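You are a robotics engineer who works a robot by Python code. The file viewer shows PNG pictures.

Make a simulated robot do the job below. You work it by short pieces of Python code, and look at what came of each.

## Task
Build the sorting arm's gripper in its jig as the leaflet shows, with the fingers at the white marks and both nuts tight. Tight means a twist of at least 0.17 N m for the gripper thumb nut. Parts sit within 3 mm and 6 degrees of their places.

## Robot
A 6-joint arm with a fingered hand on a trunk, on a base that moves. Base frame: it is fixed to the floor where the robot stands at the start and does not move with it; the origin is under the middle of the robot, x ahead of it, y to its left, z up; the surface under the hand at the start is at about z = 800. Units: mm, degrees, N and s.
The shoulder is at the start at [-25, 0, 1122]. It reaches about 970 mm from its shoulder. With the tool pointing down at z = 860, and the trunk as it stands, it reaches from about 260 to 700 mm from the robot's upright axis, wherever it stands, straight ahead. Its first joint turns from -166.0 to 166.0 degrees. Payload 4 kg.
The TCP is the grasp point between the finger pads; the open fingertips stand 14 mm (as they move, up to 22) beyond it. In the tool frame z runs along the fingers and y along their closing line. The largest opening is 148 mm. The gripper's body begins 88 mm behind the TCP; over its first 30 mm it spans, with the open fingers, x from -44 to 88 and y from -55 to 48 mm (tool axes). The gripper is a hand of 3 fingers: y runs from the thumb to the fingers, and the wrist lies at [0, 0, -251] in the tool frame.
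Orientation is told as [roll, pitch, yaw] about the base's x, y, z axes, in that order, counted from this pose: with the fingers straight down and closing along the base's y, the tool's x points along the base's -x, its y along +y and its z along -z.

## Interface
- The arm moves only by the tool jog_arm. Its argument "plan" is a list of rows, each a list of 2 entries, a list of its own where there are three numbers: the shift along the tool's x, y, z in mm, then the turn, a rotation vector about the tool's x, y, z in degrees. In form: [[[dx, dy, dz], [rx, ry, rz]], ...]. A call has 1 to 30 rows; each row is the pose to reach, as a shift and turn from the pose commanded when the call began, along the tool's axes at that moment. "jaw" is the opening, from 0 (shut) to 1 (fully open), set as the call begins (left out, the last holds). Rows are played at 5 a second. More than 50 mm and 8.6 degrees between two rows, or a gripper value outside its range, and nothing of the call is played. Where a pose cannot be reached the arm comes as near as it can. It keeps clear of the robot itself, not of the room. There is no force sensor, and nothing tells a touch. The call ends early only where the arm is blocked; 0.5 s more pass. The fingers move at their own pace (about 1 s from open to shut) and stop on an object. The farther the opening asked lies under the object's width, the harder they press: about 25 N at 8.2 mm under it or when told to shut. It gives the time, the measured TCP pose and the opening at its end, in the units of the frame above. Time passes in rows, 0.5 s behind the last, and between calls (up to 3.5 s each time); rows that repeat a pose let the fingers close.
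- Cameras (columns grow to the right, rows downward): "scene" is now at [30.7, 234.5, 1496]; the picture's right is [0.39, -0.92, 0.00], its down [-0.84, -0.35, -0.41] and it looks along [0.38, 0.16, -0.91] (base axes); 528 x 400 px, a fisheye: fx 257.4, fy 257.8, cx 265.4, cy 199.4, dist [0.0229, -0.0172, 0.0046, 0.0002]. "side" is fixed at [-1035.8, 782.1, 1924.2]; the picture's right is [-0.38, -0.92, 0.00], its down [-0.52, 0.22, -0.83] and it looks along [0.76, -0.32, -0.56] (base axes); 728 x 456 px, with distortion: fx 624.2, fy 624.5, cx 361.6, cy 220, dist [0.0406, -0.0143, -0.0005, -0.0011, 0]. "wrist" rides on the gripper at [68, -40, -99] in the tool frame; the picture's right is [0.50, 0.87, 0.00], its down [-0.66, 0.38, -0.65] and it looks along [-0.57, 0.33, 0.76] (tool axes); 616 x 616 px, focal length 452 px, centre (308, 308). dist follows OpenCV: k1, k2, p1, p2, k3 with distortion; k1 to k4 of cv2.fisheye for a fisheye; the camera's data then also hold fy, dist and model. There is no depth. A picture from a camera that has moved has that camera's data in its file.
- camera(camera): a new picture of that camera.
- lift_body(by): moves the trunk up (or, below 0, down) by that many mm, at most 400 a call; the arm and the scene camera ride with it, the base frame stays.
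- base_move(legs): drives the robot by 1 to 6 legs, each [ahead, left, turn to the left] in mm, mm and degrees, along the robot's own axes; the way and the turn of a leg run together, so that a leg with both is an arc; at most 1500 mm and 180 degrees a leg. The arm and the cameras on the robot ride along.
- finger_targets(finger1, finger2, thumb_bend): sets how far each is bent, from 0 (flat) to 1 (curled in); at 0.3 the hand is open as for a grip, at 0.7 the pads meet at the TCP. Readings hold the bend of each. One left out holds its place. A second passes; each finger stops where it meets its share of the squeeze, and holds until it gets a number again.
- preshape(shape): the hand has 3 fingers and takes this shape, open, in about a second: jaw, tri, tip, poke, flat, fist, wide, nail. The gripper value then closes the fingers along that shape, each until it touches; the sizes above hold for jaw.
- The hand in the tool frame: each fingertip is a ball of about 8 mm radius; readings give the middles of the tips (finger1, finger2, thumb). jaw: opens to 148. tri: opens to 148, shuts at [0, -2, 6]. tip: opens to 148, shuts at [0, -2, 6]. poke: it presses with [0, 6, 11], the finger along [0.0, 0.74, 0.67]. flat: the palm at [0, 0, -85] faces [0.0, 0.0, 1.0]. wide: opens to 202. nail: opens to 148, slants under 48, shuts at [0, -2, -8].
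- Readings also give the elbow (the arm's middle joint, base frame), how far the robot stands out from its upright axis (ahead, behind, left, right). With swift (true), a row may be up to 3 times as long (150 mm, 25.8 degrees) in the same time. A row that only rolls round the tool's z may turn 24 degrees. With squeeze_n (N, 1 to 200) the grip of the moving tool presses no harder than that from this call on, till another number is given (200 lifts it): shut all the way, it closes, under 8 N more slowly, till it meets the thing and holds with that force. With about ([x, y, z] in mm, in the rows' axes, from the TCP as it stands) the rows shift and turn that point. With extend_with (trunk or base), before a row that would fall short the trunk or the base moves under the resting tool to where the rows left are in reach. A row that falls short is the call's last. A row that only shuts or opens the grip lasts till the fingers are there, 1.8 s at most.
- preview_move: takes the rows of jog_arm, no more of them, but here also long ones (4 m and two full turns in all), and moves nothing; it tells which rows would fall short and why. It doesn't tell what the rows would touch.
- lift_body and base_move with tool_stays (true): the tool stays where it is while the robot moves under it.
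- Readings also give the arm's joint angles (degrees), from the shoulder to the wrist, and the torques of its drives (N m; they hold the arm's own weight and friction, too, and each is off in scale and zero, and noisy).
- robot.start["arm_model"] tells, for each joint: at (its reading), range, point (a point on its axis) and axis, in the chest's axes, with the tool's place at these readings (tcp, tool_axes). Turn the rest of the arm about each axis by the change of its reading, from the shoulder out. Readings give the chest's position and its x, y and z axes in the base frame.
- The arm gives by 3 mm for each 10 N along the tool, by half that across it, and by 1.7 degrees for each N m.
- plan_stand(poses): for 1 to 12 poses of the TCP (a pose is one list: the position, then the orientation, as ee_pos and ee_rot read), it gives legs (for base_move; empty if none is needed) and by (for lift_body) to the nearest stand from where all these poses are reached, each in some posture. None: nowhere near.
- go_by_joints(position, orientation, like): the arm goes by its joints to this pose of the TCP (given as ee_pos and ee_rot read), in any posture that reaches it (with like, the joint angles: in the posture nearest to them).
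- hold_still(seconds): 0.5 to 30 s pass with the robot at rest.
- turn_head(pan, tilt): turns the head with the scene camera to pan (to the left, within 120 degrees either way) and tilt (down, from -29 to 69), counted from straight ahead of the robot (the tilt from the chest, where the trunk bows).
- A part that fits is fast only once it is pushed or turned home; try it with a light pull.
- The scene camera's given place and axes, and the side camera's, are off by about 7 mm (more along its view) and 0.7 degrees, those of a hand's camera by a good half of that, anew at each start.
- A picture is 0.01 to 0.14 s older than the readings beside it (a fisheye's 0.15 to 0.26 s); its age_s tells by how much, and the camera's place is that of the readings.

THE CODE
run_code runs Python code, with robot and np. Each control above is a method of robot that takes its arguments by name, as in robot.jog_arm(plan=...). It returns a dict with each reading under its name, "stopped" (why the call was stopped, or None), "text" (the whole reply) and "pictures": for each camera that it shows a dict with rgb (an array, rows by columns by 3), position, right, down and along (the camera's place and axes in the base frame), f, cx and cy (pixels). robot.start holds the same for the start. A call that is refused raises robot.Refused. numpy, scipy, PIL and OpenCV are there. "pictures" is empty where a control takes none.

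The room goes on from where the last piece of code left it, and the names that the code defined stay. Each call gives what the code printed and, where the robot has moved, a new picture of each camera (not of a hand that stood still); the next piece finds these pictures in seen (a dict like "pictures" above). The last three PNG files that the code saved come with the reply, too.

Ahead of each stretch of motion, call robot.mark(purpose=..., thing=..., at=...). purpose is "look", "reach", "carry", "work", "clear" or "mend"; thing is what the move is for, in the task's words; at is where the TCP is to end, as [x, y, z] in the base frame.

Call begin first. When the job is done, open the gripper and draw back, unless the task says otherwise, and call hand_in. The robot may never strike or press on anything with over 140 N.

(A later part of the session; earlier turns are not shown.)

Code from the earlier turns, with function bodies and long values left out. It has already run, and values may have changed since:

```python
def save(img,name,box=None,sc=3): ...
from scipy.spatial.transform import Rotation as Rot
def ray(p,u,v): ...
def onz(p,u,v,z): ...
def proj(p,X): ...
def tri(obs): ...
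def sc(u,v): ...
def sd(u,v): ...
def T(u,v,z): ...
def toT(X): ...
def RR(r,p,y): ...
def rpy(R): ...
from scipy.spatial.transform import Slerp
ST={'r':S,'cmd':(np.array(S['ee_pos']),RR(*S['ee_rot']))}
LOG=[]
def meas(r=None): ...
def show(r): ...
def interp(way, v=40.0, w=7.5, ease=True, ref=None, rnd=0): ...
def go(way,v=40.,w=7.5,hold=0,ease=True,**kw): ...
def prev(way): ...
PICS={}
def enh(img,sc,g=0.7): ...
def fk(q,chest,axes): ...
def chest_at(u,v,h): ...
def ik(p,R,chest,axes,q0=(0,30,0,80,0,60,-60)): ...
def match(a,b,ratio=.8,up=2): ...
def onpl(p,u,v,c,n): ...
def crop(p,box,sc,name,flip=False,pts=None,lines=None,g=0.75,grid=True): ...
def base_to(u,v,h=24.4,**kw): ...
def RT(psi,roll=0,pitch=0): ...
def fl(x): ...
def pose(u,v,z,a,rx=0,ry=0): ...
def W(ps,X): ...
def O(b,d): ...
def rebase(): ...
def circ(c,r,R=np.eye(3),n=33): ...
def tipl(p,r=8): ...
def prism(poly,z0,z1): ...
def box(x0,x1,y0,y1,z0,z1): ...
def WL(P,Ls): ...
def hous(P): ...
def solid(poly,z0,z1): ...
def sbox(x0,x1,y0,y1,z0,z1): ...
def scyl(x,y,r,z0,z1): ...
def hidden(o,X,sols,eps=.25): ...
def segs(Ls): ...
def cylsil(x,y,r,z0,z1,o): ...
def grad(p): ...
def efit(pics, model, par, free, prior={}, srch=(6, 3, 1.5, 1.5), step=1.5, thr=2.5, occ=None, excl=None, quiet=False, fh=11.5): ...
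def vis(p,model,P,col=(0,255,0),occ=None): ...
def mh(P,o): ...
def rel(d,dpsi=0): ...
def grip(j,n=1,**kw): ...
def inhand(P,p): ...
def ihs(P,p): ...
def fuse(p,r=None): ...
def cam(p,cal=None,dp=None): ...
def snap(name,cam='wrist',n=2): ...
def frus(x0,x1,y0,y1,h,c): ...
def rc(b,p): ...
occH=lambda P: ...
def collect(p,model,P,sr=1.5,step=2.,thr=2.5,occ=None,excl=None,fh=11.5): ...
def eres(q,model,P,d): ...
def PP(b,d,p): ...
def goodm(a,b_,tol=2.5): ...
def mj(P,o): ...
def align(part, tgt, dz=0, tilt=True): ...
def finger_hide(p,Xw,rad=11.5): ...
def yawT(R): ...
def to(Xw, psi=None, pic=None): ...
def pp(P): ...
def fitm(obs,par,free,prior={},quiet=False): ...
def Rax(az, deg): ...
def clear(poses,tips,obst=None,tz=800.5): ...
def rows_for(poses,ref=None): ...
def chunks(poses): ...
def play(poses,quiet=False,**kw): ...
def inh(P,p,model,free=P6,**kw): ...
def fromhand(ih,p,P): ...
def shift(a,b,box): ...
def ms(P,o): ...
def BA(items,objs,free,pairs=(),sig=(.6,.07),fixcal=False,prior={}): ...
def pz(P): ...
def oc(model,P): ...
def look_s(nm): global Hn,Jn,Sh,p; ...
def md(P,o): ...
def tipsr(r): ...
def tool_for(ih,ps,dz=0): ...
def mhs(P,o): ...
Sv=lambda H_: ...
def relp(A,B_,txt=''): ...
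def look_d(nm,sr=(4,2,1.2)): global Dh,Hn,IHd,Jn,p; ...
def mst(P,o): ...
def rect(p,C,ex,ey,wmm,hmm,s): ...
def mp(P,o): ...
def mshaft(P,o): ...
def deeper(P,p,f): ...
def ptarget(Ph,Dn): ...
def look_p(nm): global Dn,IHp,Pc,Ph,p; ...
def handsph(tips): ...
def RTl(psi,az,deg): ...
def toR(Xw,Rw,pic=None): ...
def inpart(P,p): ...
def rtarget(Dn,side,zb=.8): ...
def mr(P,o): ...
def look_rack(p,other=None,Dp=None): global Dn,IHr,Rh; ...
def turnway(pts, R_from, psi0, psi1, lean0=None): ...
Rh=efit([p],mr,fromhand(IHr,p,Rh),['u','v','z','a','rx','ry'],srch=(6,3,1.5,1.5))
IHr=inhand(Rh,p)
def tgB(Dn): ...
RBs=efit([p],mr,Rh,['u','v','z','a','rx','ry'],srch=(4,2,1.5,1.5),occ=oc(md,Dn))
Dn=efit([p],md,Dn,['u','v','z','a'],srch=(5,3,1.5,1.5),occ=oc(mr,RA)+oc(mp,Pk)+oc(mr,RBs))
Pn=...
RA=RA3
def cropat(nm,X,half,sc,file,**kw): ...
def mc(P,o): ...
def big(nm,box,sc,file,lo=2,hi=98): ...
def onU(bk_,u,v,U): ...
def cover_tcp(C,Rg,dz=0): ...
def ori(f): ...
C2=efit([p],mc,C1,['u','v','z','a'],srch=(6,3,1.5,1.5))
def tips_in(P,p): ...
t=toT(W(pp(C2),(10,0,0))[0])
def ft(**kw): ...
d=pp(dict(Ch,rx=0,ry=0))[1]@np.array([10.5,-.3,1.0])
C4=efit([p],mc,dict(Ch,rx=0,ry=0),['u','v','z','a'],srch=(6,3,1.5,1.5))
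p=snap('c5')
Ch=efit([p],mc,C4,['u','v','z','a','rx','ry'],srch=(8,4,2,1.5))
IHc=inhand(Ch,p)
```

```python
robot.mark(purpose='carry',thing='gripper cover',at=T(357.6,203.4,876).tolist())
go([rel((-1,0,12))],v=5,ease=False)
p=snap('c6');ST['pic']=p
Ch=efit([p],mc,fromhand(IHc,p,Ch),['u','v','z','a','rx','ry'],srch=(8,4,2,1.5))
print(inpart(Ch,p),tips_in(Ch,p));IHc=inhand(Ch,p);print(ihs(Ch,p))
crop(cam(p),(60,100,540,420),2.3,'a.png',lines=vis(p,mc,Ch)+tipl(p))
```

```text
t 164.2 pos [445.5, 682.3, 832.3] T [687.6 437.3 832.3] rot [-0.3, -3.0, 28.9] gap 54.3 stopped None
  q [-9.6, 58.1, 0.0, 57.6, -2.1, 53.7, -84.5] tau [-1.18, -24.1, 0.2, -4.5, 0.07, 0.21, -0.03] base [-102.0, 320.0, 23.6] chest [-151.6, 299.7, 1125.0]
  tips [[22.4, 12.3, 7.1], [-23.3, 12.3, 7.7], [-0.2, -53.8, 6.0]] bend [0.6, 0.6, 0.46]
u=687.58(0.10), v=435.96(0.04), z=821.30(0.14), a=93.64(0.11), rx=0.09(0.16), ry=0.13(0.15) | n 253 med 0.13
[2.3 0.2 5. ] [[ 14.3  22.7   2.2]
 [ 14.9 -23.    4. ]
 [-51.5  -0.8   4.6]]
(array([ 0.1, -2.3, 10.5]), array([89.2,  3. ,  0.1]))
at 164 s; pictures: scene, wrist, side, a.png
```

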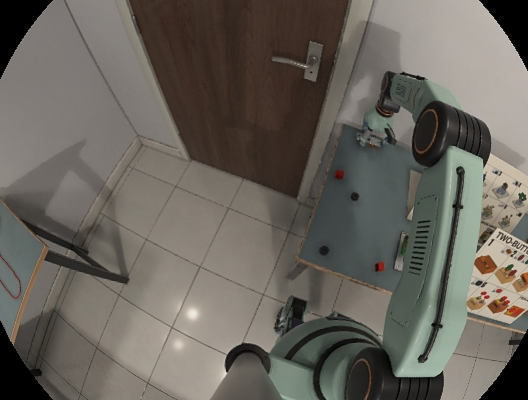

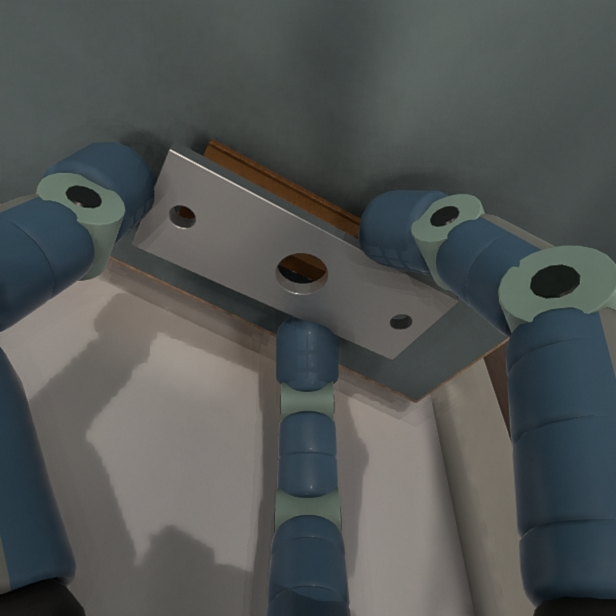

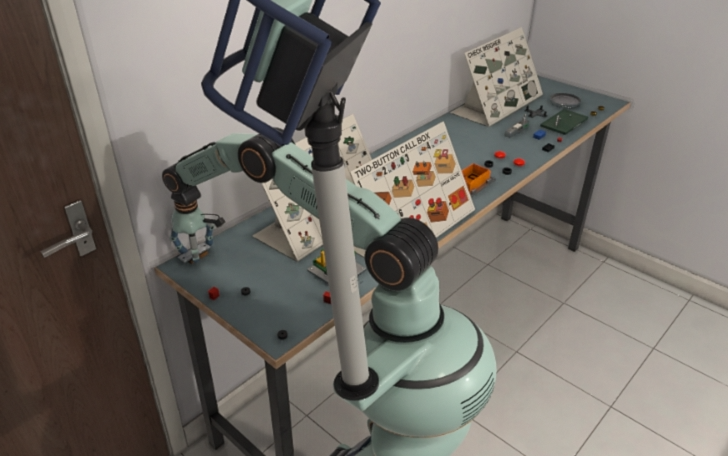

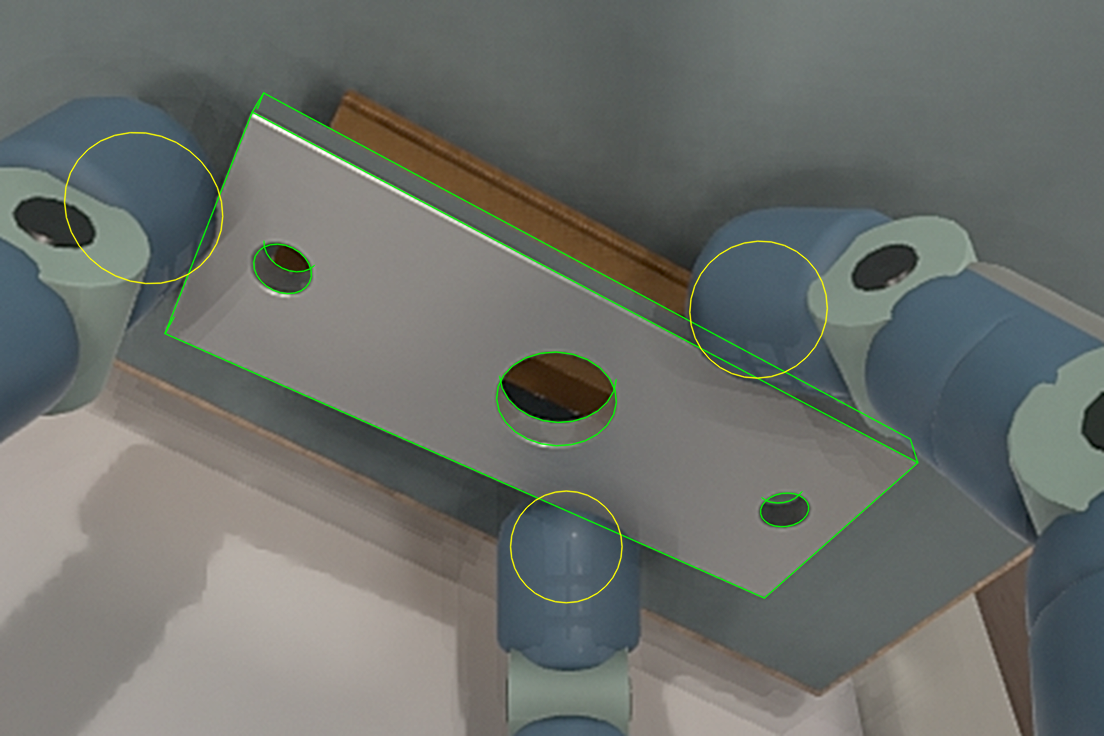

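```python
def ctarget(Dn,dz=0):
    return dict(u=Dn['u'],v=Dn['v'],z=Dn['z']+17.3+dz,a=Dn['a']+90,rx=0,ry=0)
pe,Re=tool_for(IHc,pp(ctarget(Dn)),49);te=toT(pe);print(te,yawT(Re))
Rs=Slerp([0,1],Rot.from_matrix([ST['cmd'][1],Re]))
way=[(T(675,434,842),Rs(.03).as_matrix(),15),(T(560,412,878),Rs(.3).as_matrix(),34),(T(445,350,915),Rs(.65).as_matrix(),36),(T(378,270,926),Rs(.92).as_matrix(),34),(T(te[0]-1,te[1]+12,te[2]+5),Re,28),(T(te[0]-2,te[1]-1,te[2]),Re,12)]
ps=interp(way);print(len(ps))
pts=np.array([[x,y,2.5] for x in(-43,-20,0,20,43) for y in(-14,14)]);HELD=np.c_[pts@IHc[1].T+IHc[0],np.full(len(pts),3.5)]
tipsH=[[22.5,12,7],[-22.5,12,7],[0,-55,6]]
clear(ps,tipsH)
r=play(ps)
p=snap('c7');ST['pic']=p
Ch=efit([p],mc,fromhand(IHc,p,Ch),['u','v','z','a','rx','ry'],srch=(8,4,2,1.5))
print(inpart(Ch,p),tips_in(Ch,p));IHc=inhand(Ch,p);print(ihs(Ch,p))
Dn=efit([p],md,Dn,['u','v','z','a'],srch=(6,3,1.5,1.5),occ=oc(mc,Ch)+oc(mp,Pn)+oc(mr,RA)+oc(mr,RBs))
relp(ctarget(Dn),Ch,'cover from seat')
crop(cam(p),(60,0,540,420),2.3,'a.png',lines=vis(p,mc,Ch)+vis(p,md,Dn,(0,255,255),occ=oc(mc,Ch)+oc(mr,RA)+oc(mr,RBs)))
```

```text
[356.7 203.8 918. ] -89.75816150303558
17
{'table': (18.6, 0), 'wall': (19.7, 0), 'studF': (36.8, 16), 'studN': (34.4, 16), 'postA': (12.1, 16), 'postB': (9.8, 15), 'leafC': (55.5, 16)}
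t 167.8 pos [241.0, 334.2, 918.3] T [357.5 204.8 918.3] rot [0.1, -3.0, -65.3] gap 54.3 stopped None
  q [18.6, 13.4, 0.0, 131.8, -0.6, 26.3, -18.8] tau [-0.65, -12.76, 0.41, -2.37, 0.04, 0.23, 0.02] base [-102.0, 320.0, 23.6] chest [-151.5, 299.6, 1125.1]
  tips [[22.4, 12.3, 7.1], [-23.3, 12.3, 7.7], [-0.2, -53.8, 6.0]] bend [0.6, 0.6, 0.46]
u=355.87(0.05), v=204.93(0.10), z=907.98(0.14), a=-0.39(0.11), rx=0.10(0.17), ry=-0.26(0.15) | n 251 med 0.18
[1.9 0.5 5.1] [[ 13.9  22.9   2.3]
 [ 14.5 -22.7   4.1]
 [-51.9  -0.3   4.8]]
(array([-0.2, -1.9, 10.6]), array([89.3,  3. ,  0.2]))
u=354.52(0.04), v=204.17(0.03), z=841.85(0.13), a=-90.47(0.05) | n 277 med 0.29
cover from seat [1.34, 0.78, 48.83] [0.1, -0.26, 0.08]
at 168 s; pictures: scene, wrist, side, a.png
```

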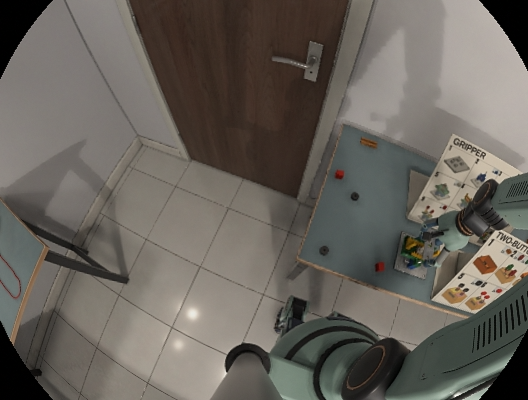

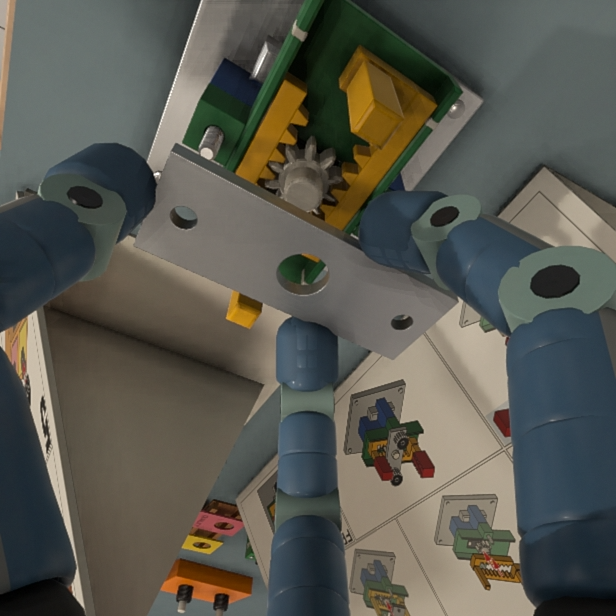

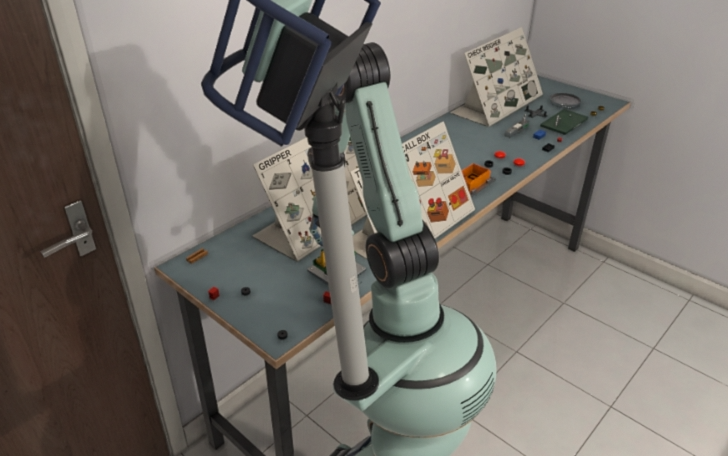

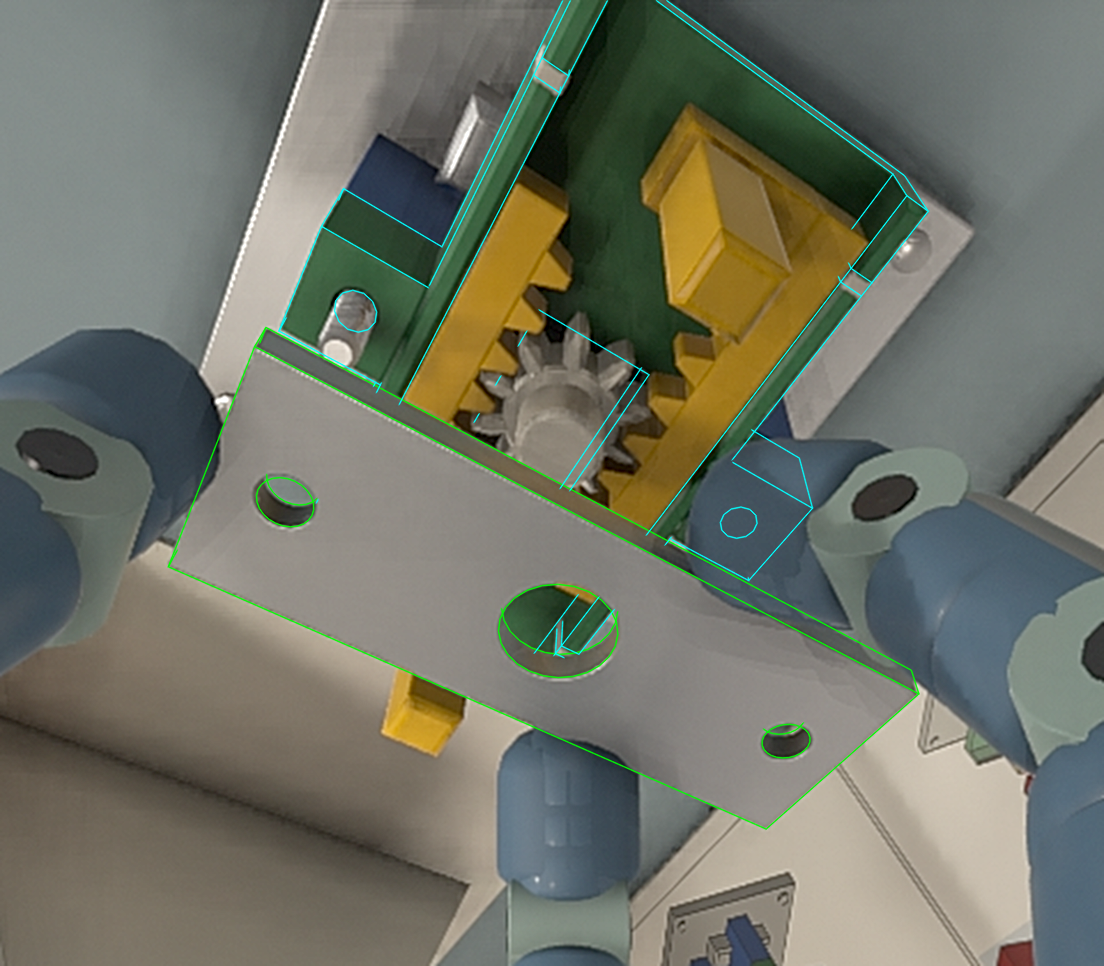

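```python
def mstud(P,o):
    Ls=[];sol=[]
    for x,y in((P['nx'],P['ny']),(P['fx'],P['fy'])):
        h,r_,c=P['sh'],P['sr'],P['sc']
        Ls+=[circ((x,y,h),r_-c,n=17),circ((x,y,h-c),r_,n=17)]+cylsil(x,y,r_,19,h-c,o)
        sol+=[scyl(x,y,r_,17,h-c),scyl(x,y,r_-c,17,h)]
    return Ls,sol
SP=dict(nx=0,ny=-36,fx=0,fy=36,sh=30.4,sr=2.95,sc=.9)
Dfit={}
for nm,a0 in [('r8',-90.9),('s5',-90.8),('s7',-90.9),('s9',-90.6),('c7',-90.5),('s4',-90.8)]:
    p_=PICS[nm]
    oo=oc(mp,Pn)+oc(mr,RA)+(oc(mr,RBs) if nm in('s9','c7','s7') else [])+(oc(mc,Ch) if nm=='c7' else [])
    if nm in('s4','s5'): oo+=oc(mr,fromhand(IHr,p_,Rh))
    D_=efit([p_],md,dict(Dn,a=a0),['u','v','z','a'],srch=(5,3,1.5,1.5),occ=oo,quiet=True);Dfit[nm]=D_
    S_=efit([p_],mstud,dict(D_,**SP),['nx','ny','fx','fy'],srch=(4,2,1.5,1.5),step=.7,occ=oo,quiet=True,prior={'nx':(0,2),'ny':(-36,2),'fx':(0,2),'fy':(36,2)})
    print(nm,[round(S_[k],2) for k in('nx','ny','fx','fy')],np.round(toT(cam(p_)['position'])))
    Dfit[nm+'s']=S_
cropat('c7',T(318.5,204,868),40,12,'a.png',lines=vis(PICS['c7'],mstud,Dfit['c7s']))
cropat('s9',T(390.5,204,868),30,12,'b.png',lines=vis(PICS['s9'],mstud,Dfit['s9s']))
cropat('s7',T(390.5,204,868),30,12,'c.png',lines=vis(PICS['s7'],mstud,Dfit['s7s']))
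```

```text
r8 [0.63, -35.73, -0.74, 34.97] [ 288.  225. 1012.]
s5 [0.62, -35.98, -0.53, 36.08] [422. 203. 990.]
s7 [0.0, -36.0, -0.64, 36.09] [423. 202. 980.]
s9 [1.22, -35.17, -0.46, 36.04] [ 422.  204. 1019.]
c7 [0.62, -35.84, 0.0, 36.0] [ 318.  278. 1014.]
s4 [0.54, -36.73, -0.36, 36.14] [ 423.  209. 1007.]
at 168 s; pictures: a.png, b.png, c.png
```

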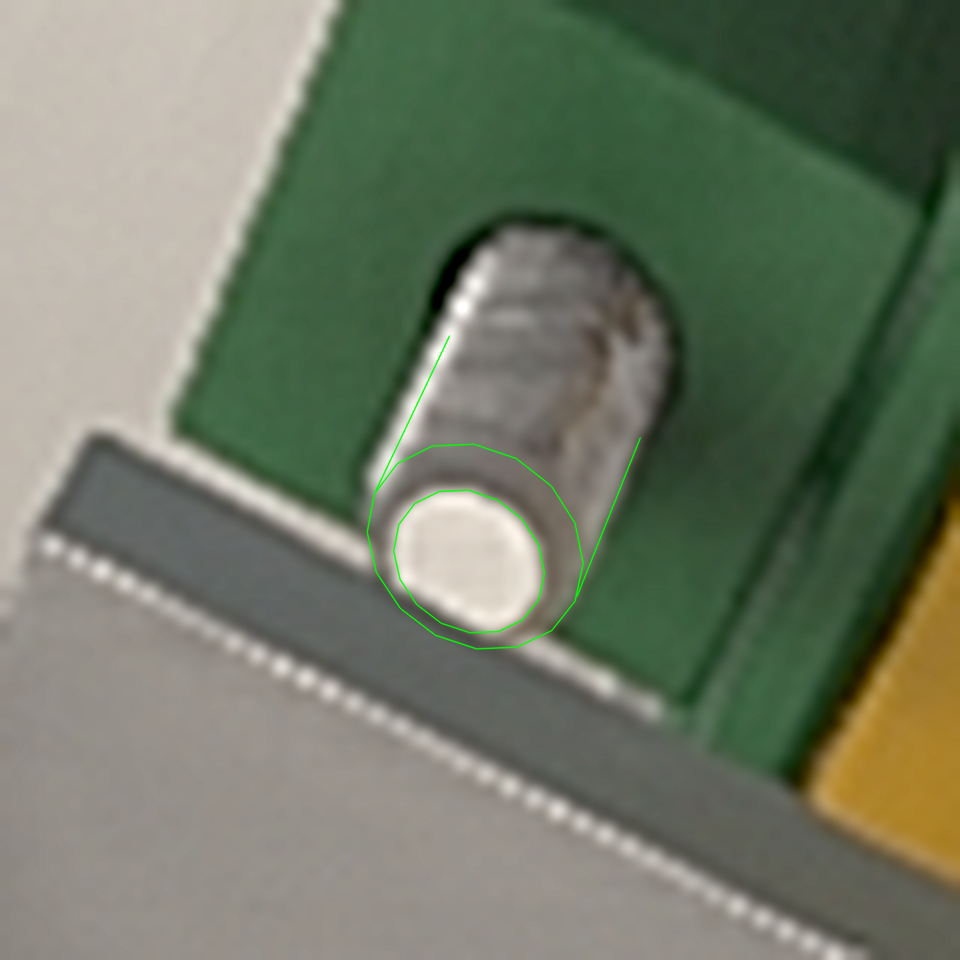

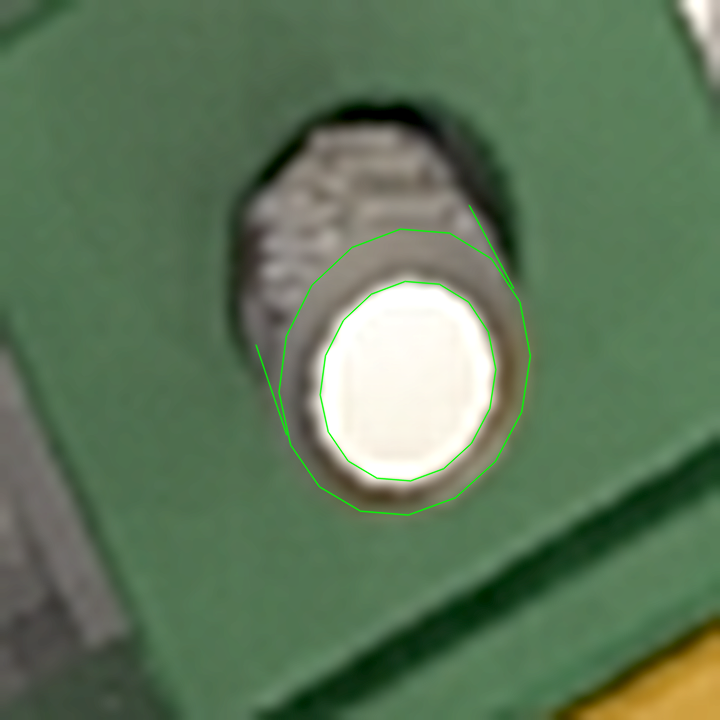

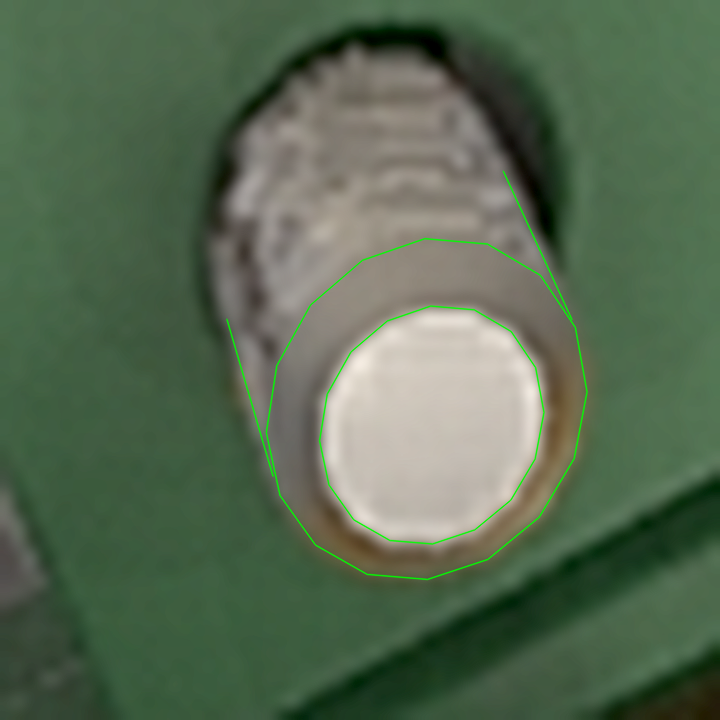

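```python
def ctarget(Dn,dz=0):
    t=toT(W(pp(Dn),(0.05,0.07,17.3+dz))[0]);return dict(u=t[0],v=t[1],z=t[2],a=Dn['a']+90.88,rx=0,ry=0)
def look_cover(p):
    global Ch,IHc,Dn
    Ch=efit([p],mc,fromhand(IHc,p,Ch),['u','v','z','a','rx','ry'],srch=(4,2,1.5,1.5))
    IHc=inhand(Ch,p);print('inhand',ihs(Ch,p),tips_in(Ch,p).tolist())
    Dn=efit([p],md,Dn,['u','v','z','a'],srch=(5,3,1.5,1.5),occ=oc(mc,Ch)+oc(mp,Pn)+oc(mr,RA)+oc(mr,RBs))
    relp(ctarget(Dn),Ch,'cover from seat')
    crop(cam(p),(60,0,540,420),2.3,'a.png',lines=vis(p,mc,Ch)+vis(p,md,Dn,(0,255,255),occ=oc(mc,Ch)+oc(mr,RA)+oc(mr,RBs))+vis(p,mstud,dict(Dn,**SP),(255,0,255),occ=oc(mc,Ch)))
SP.update(nx=.6,ny=-35.9,fx=-.5,fy=36.05)
w1=align(Ch,ctarget(Dn),38,tilt=False);w2=align(Ch,ctarget(Dn),17.5,tilt=False)
go([w1,w2],v=9)
p=snap('c8');ST['pic']=p
look_cover(p)
```

```text
move T [-1.29, -0.79, -10.83] turn [0.0, 0.0, 0.8]
move T [-1.29, -0.79, -31.33] turn [0.0, 0.0, 0.8]
t 169.2 pos [240.1, 333.9, 886.4] T [356.6 204.9 886.4] rot [0.0, -2.9, -64.7] gap 54.3 stopped None
  q [18.5, 18.2, 0.0, 132.6, -1.1, 20.8, -18.8] tau [-0.25, -14.17, 0.34, -1.53, 0.04, 0.14, 0.04] base [-102.0, 320.0, 23.6] chest [-151.6, 299.7, 1125.0]
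  tips [[22.4, 12.3, 7.1], [-23.3, 12.3, 7.7], [-0.2, -53.8, 6.0]] bend [0.6, 0.6, 0.46]
u=354.32(0.04), v=204.35(0.12), z=875.53(0.17), a=-0.01(0.13), rx=0.48(0.19), ry=0.06(0.19) | n 253 med 0.20
inhand (array([ 0.1, -1.9, 10.3]), array([89.2,  3.4, -0. ])) [[13.9, 22.7, 1.8], [14.6, -23.0, 4.0], [-51.9, -0.8, 4.3]]
u=354.91(0.03), v=203.96(0.03), z=841.42(0.12), a=-90.59(0.03) | n 262 med 0.30
cover from seat [-0.65, 0.44, 16.81] [0.48, 0.06, -0.3]
at 169 s; pictures: scene, wrist, side, a.png
```

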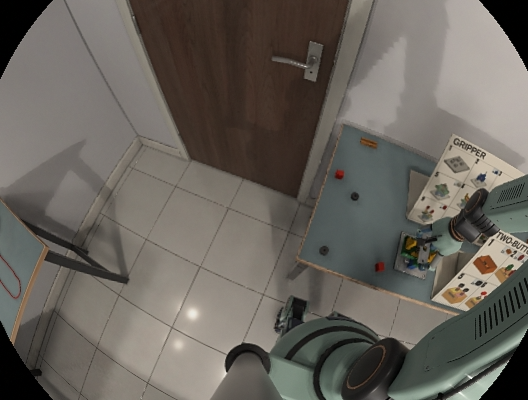

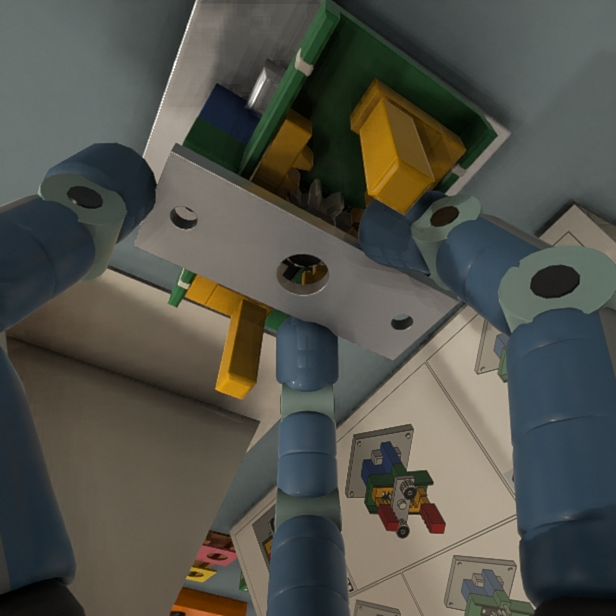

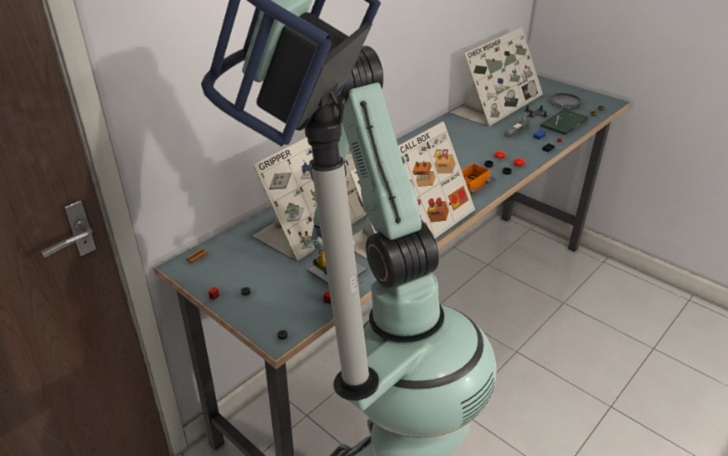

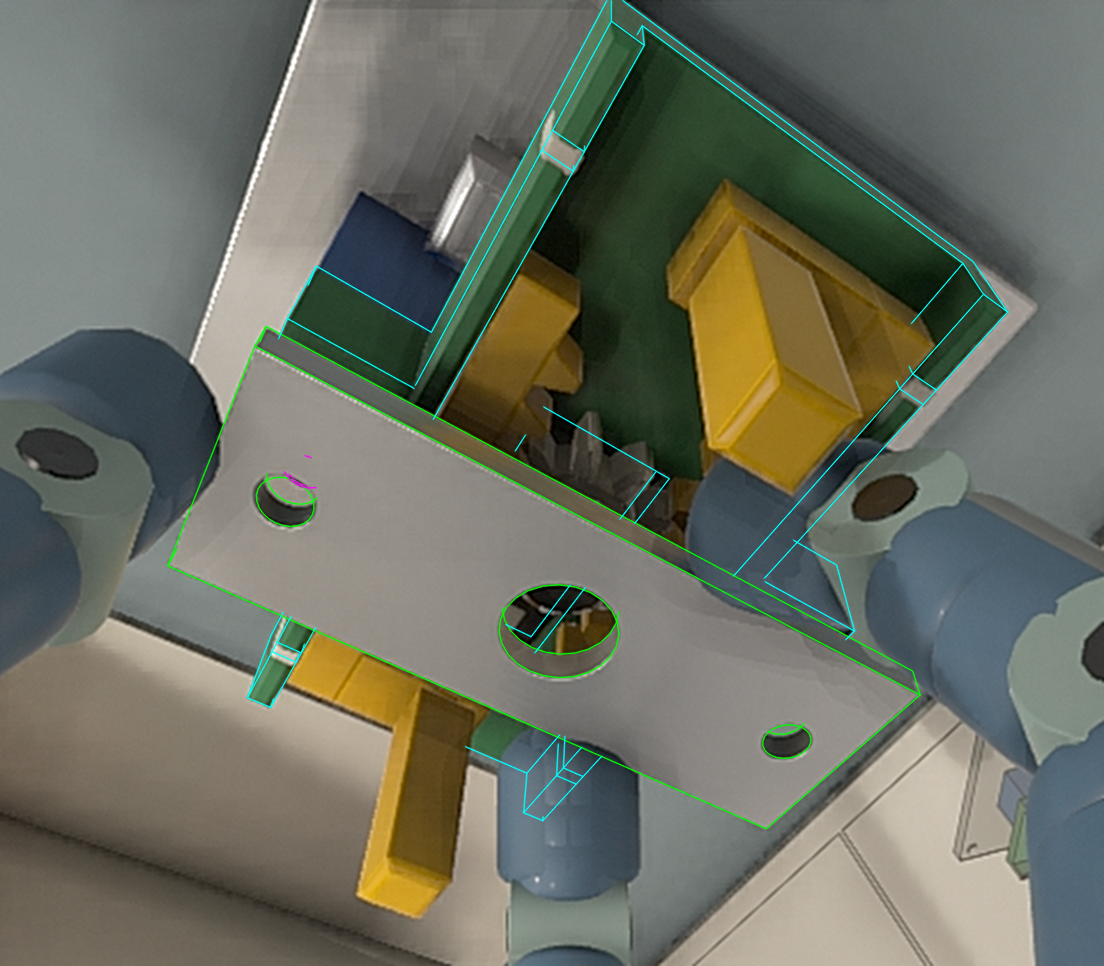

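```python
w1=align(Ch,ctarget(Dn),15.5,tilt=False);w2=align(Ch,ctarget(Dn),12.6,tilt=False)
go([w1,w2],v=2,ease=False)
p=snap('c9');ST['pic']=p
look_cover(p)
crop(cam(p),(140,160,440,360),3.8,'b.png')
```

```text
move T [0.65, -0.43, -1.31] turn [0.0, 0.0, 0.3]
move T [0.65, -0.43, -4.21] turn [0.0, 0.0, 0.3]
t 170.0 pos [240.6, 333.5, 883.2] T [356.9 204.3 883.2] rot [0.0, -3.1, -64.2] gap 54.3 stopped None
  q [18.6, 18.7, 0.0, 132.4, -1.1, 20.4, -19.3] tau [0.35, -13.76, 0.3, -1.56, 0.11, 0.14, -0.03] base [-102.0, 320.0, 23.6] chest [-151.6, 299.7, 1125.0]
  tips [[22.4, 12.3, 7.1], [-23.3, 12.3, 7.7], [-0.2, -53.8, 6.0]] bend [0.6, 0.6, 0.46]
u=354.97(0.04), v=203.67(0.11), z=872.83(0.16), a=0.50(0.13), rx=0.19(0.19), ry=0.08(0.18) | n 254 med 0.23
inhand (array([ 0.1, -1.9, 10.3]), array([89.2,  3.3, -0.1])) [[13.9, 22.7, 1.9], [14.6, -23.0, 3.9], [-51.9, -0.8, 4.2]]
u=354.58(0.03), v=203.67(0.03), z=841.40(0.12), a=-90.58(0.04) | n 259 med 0.32
cover from seat [0.32, 0.06, 14.12] [0.19, 0.08, 0.2]
at 170 s; pictures: scene, wrist, side, a.png, b.png
```

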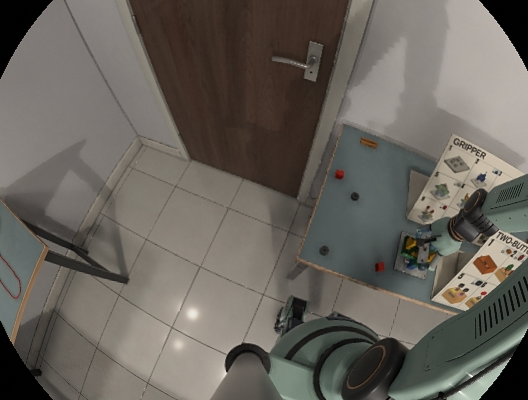

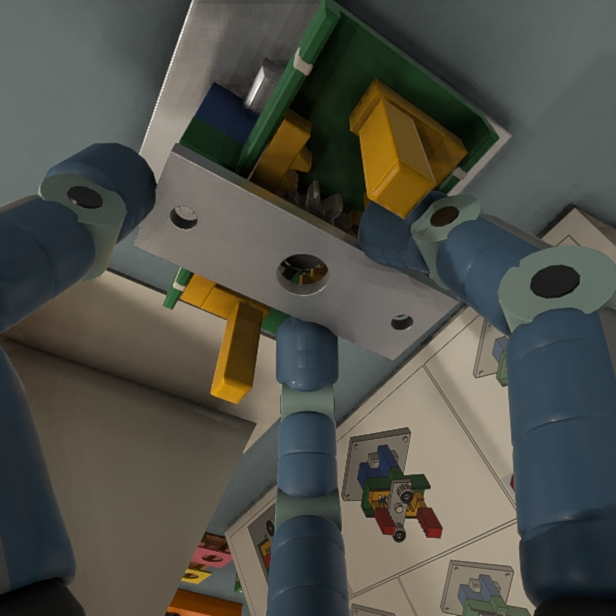

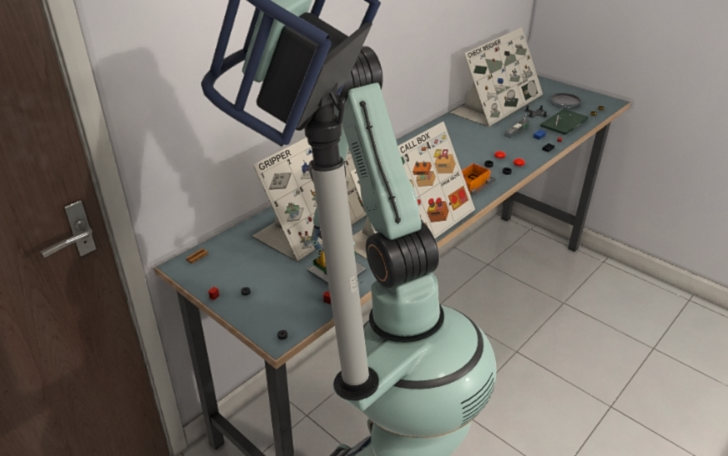

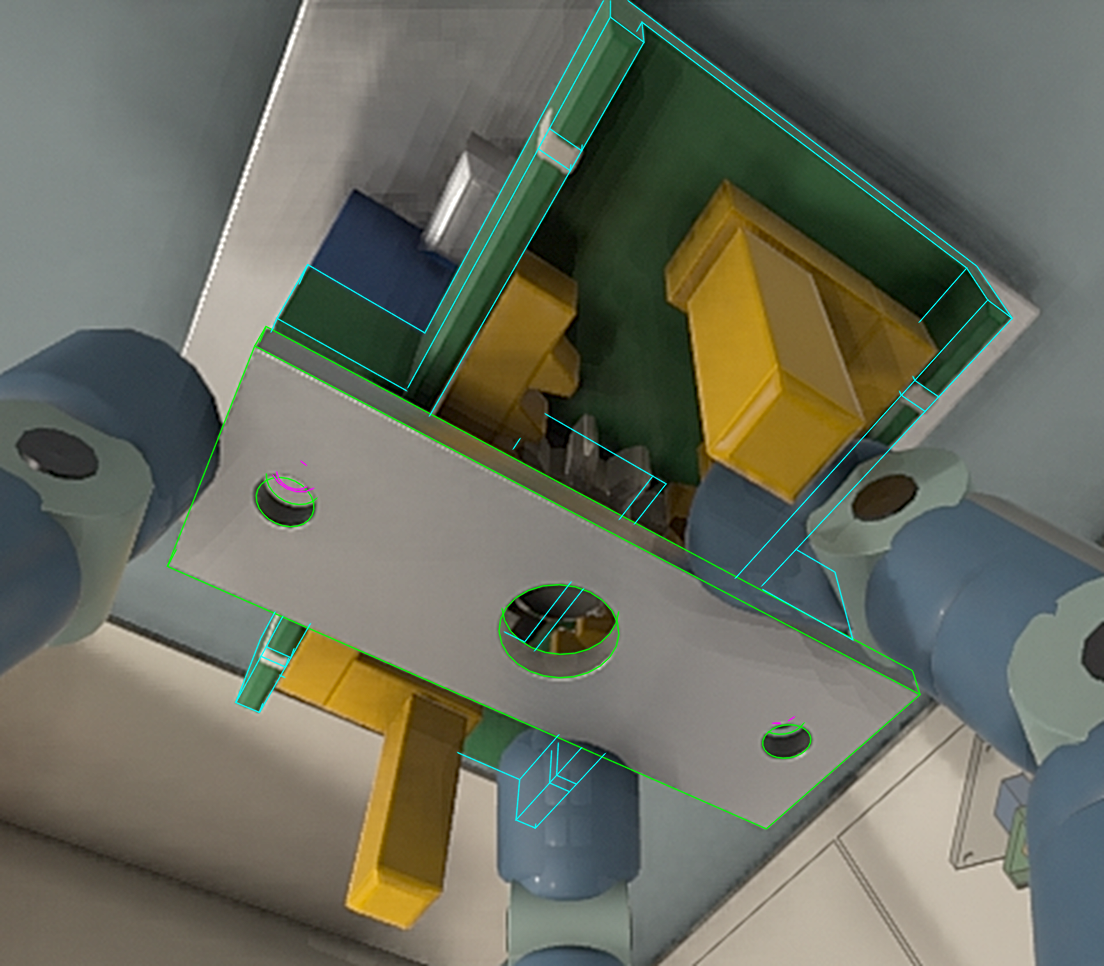

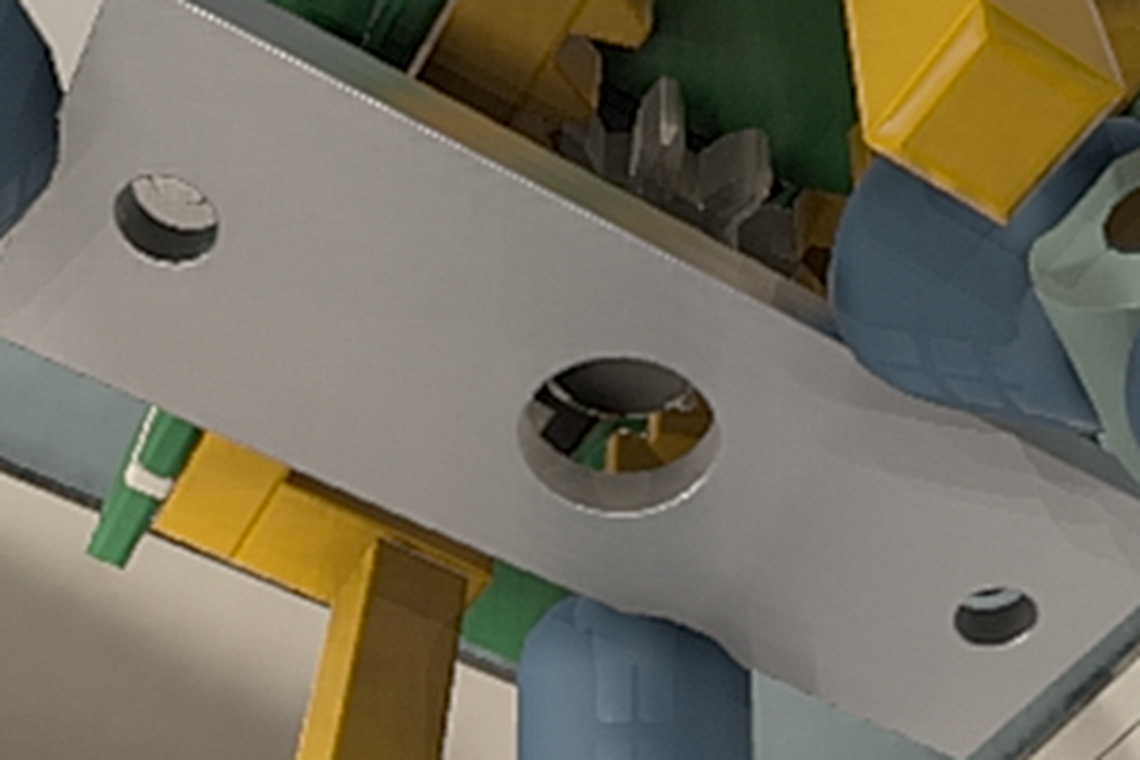

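```python
go([rel((-.2,0,-4.5))],v=2,ease=False)
p=snap('c10');ST['pic']=p
look_cover(p)
crop(cam(p),(140,160,440,360),3.8,'b.png')
```

```text
t 170.9 pos [240.9, 332.6, 878.3] T [356.8 203.4 878.3] rot [0.0, -3.1, -64.2] gap 54.3 stopped None
  q [18.5, 19.6, 0.0, 132.4, -1.1, 19.5, -19.2] tau [0.13, -14.24, 0.3, -1.47, 0.08, 0.16, 0.03] base [-102.0, 320.0, 23.6] chest [-151.5, 299.7, 1125.0]
  tips [[22.4, 12.3, 7.1], [-23.3, 12.3, 7.7], [-0.2, -53.8, 6.0]] bend [0.6, 0.6, 0.46]
u=355.28(0.05), v=203.96(0.12), z=867.12(0.17), a=0.45(0.15), rx=0.29(0.21), ry=0.09(0.19) | n 251 med 0.24
inhand (array([ 0.1, -1.9, 10.3]), array([89.1,  3.3, -0.1])) [[13.9, 22.7, 1.9], [14.6, -23.0, 4.0], [-51.9, -0.8, 4.2]]
u=354.88(0.03), v=204.05(0.02), z=841.84(0.11), a=-90.59(0.03) | n 252 med 0.29
cover from seat [0.33, -0.04, 7.97] [0.29, 0.09, 0.16]
at 171 s; pictures: scene, wrist, side, a.png, b.png
```

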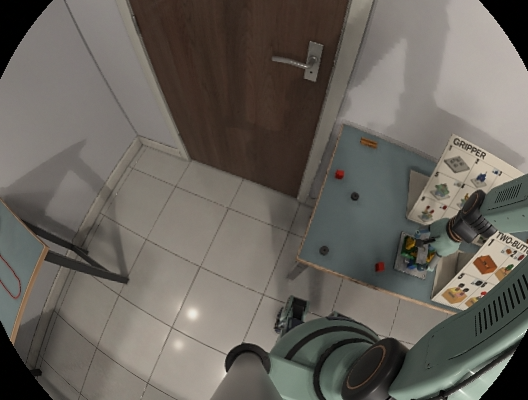

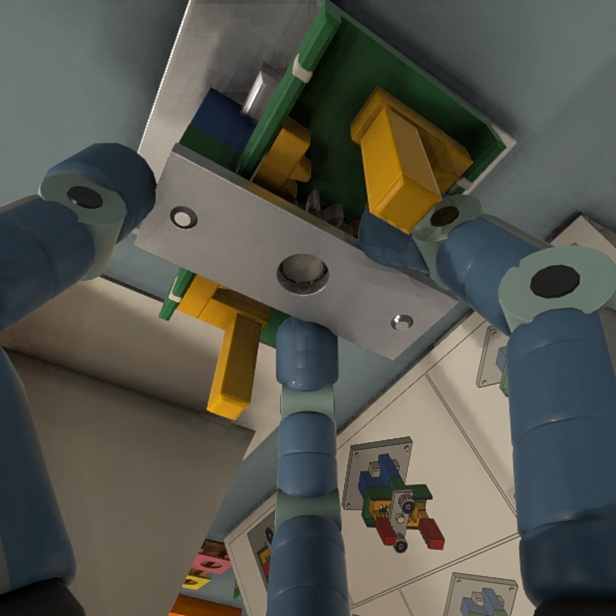

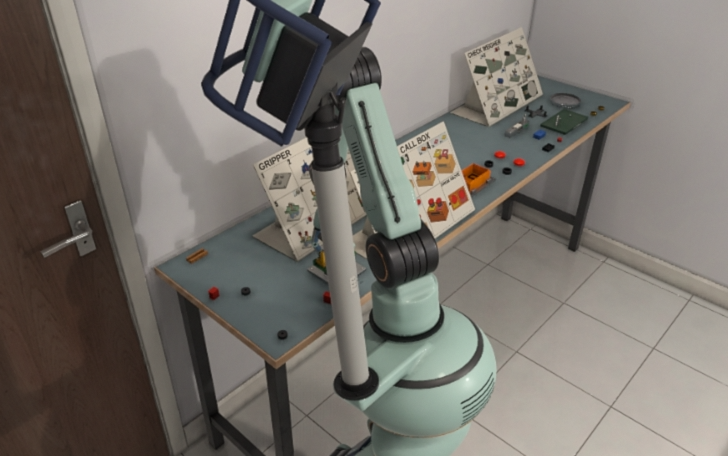

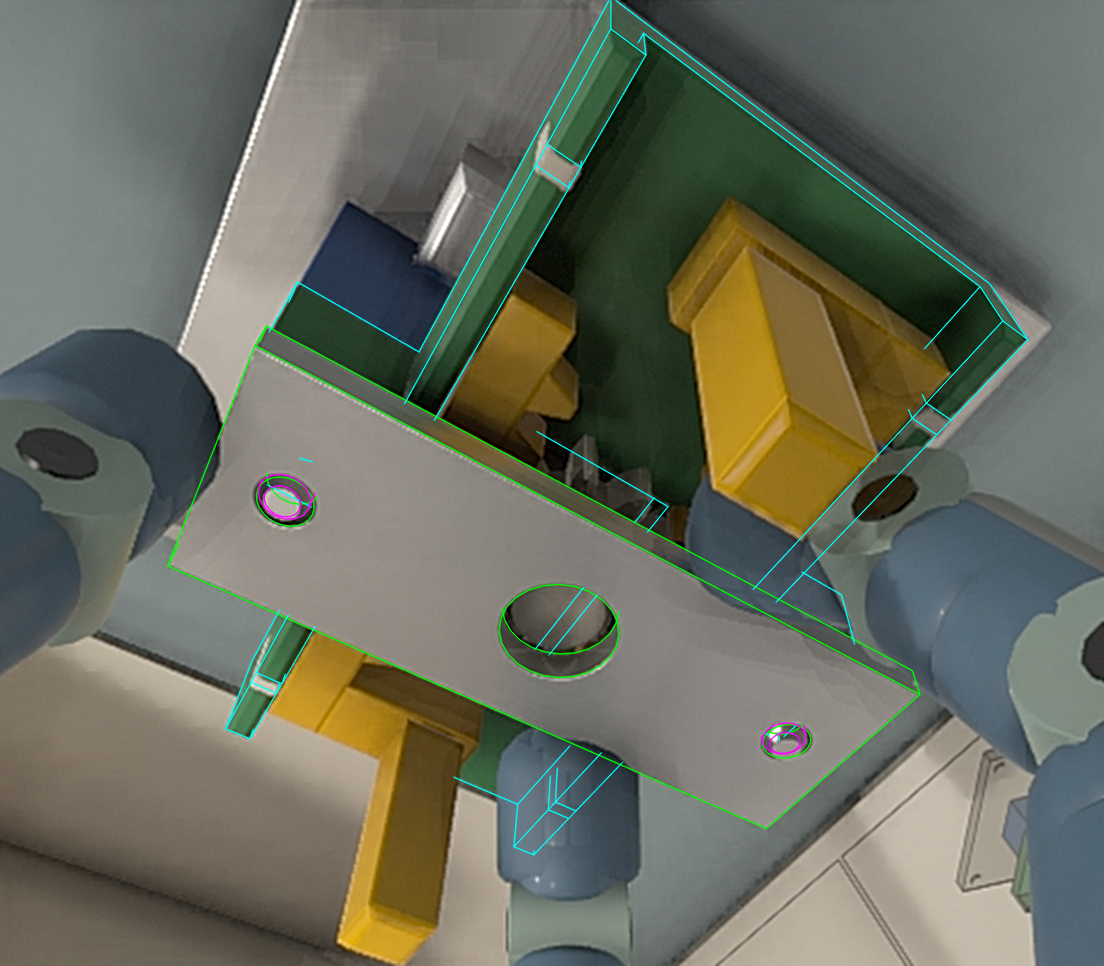

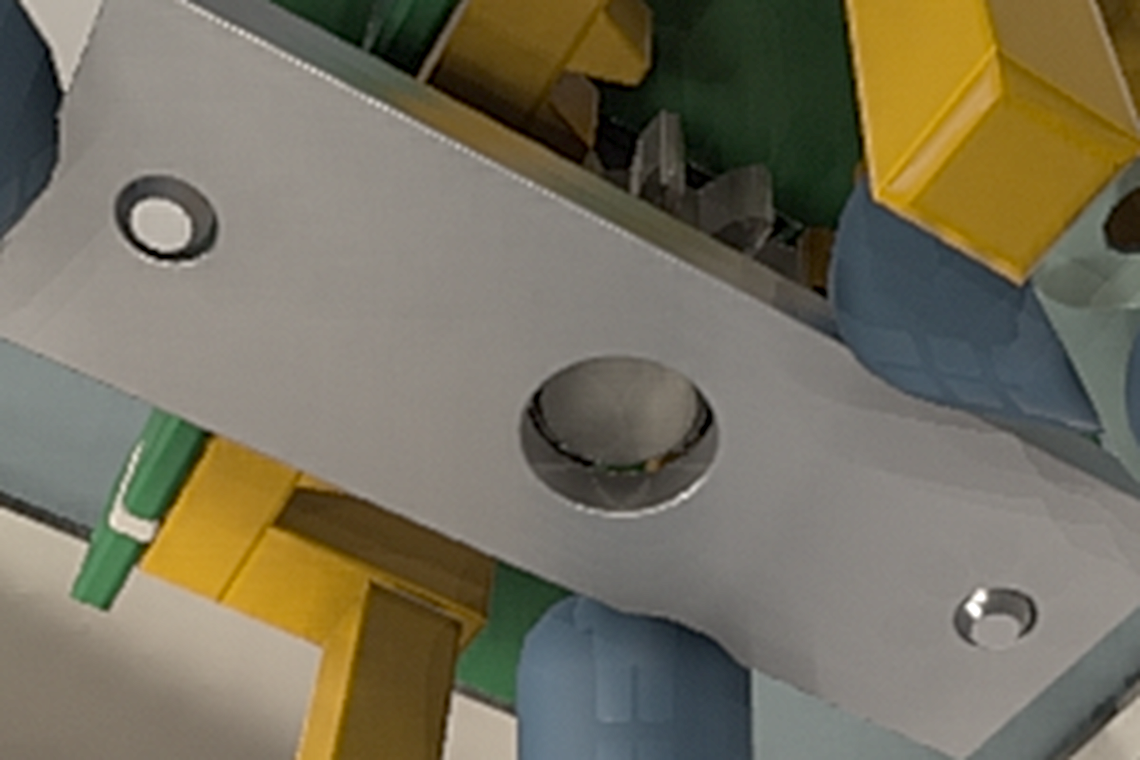

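```python
HELD=None
e=toT(meas()[0])
robot.mark(purpose='clear',thing='gripper cover',at=T(e[0],e[1],e[2]+46).tolist())
ft(finger1=0.56,finger2=0.56,thumb_bend=0.41)
p=snap('c11');ST['pic']=p
Cs=efit([p],mc,ctarget(Dn),['u','v','z','a','rx','ry'],srch=(6,3,1.5,1.5),occ=oc(mr,RBs))
Dn=efit([p],md,Dn,['u','v','z','a'],srch=(5,3,1.5,1.5),occ=oc(mc,Cs)+oc(mp,Pn)+oc(mr,RA)+oc(mr,RBs))
relp(ctarget(Dn),Cs,'cover from seat')
crop(cam(p),(60,0,540,420),2.3,'a.png',lines=vis(p,mc,Cs)+vis(p,mstud,dict(Dn,**SP),(255,0,255),occ=oc(mc,Cs)))
crop(cam(p),(140,140,440,340),3.8,'b.png')
```

```text
t 172.0 pos [240.8, 332.6, 878.7] T [356.7 203.4 878.7] rot [0.0, -3.1, -64.2] gap 69.6 stopped None
  q [18.5, 19.6, 0.0, 132.5, -1.1, 19.5, -19.2] tau [0.14, -13.85, 0.33, -1.57, 0.07, 0.18, 0.03] base [-102.0, 320.0, 23.6] chest [-151.6, 299.7, 1125.0]
  tips [[29.1, 17.8, 5.9], [-29.0, 16.1, 5.9], [-0.5, -62.7, 6.4]] bend [0.56, 0.56, 0.42]
Traceback (most recent call last):
  File "code127", line 6, in <module>
    Cs=efit([p],mc,ctarget(Dn),['u','v','z','a','rx','ry'],srch=(6,3,1.5,1.5),occ=oc(mr,RBs))
  File "code15", line 50, in efit
    ps=pp(P);o=(q['position']-ps[0])@ps[1];Ls,sols=model(P,o);sg=segs(Ls);I=[];Tt=[]
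                                                   ~~~~~^^^^^
  File "code109", line 2, in mc
    L,w,t=P['L'],P['w'],P['t']
          ~^^^^^
KeyError: 'L'
at 172 s; pictures: scene, wrist, side
```

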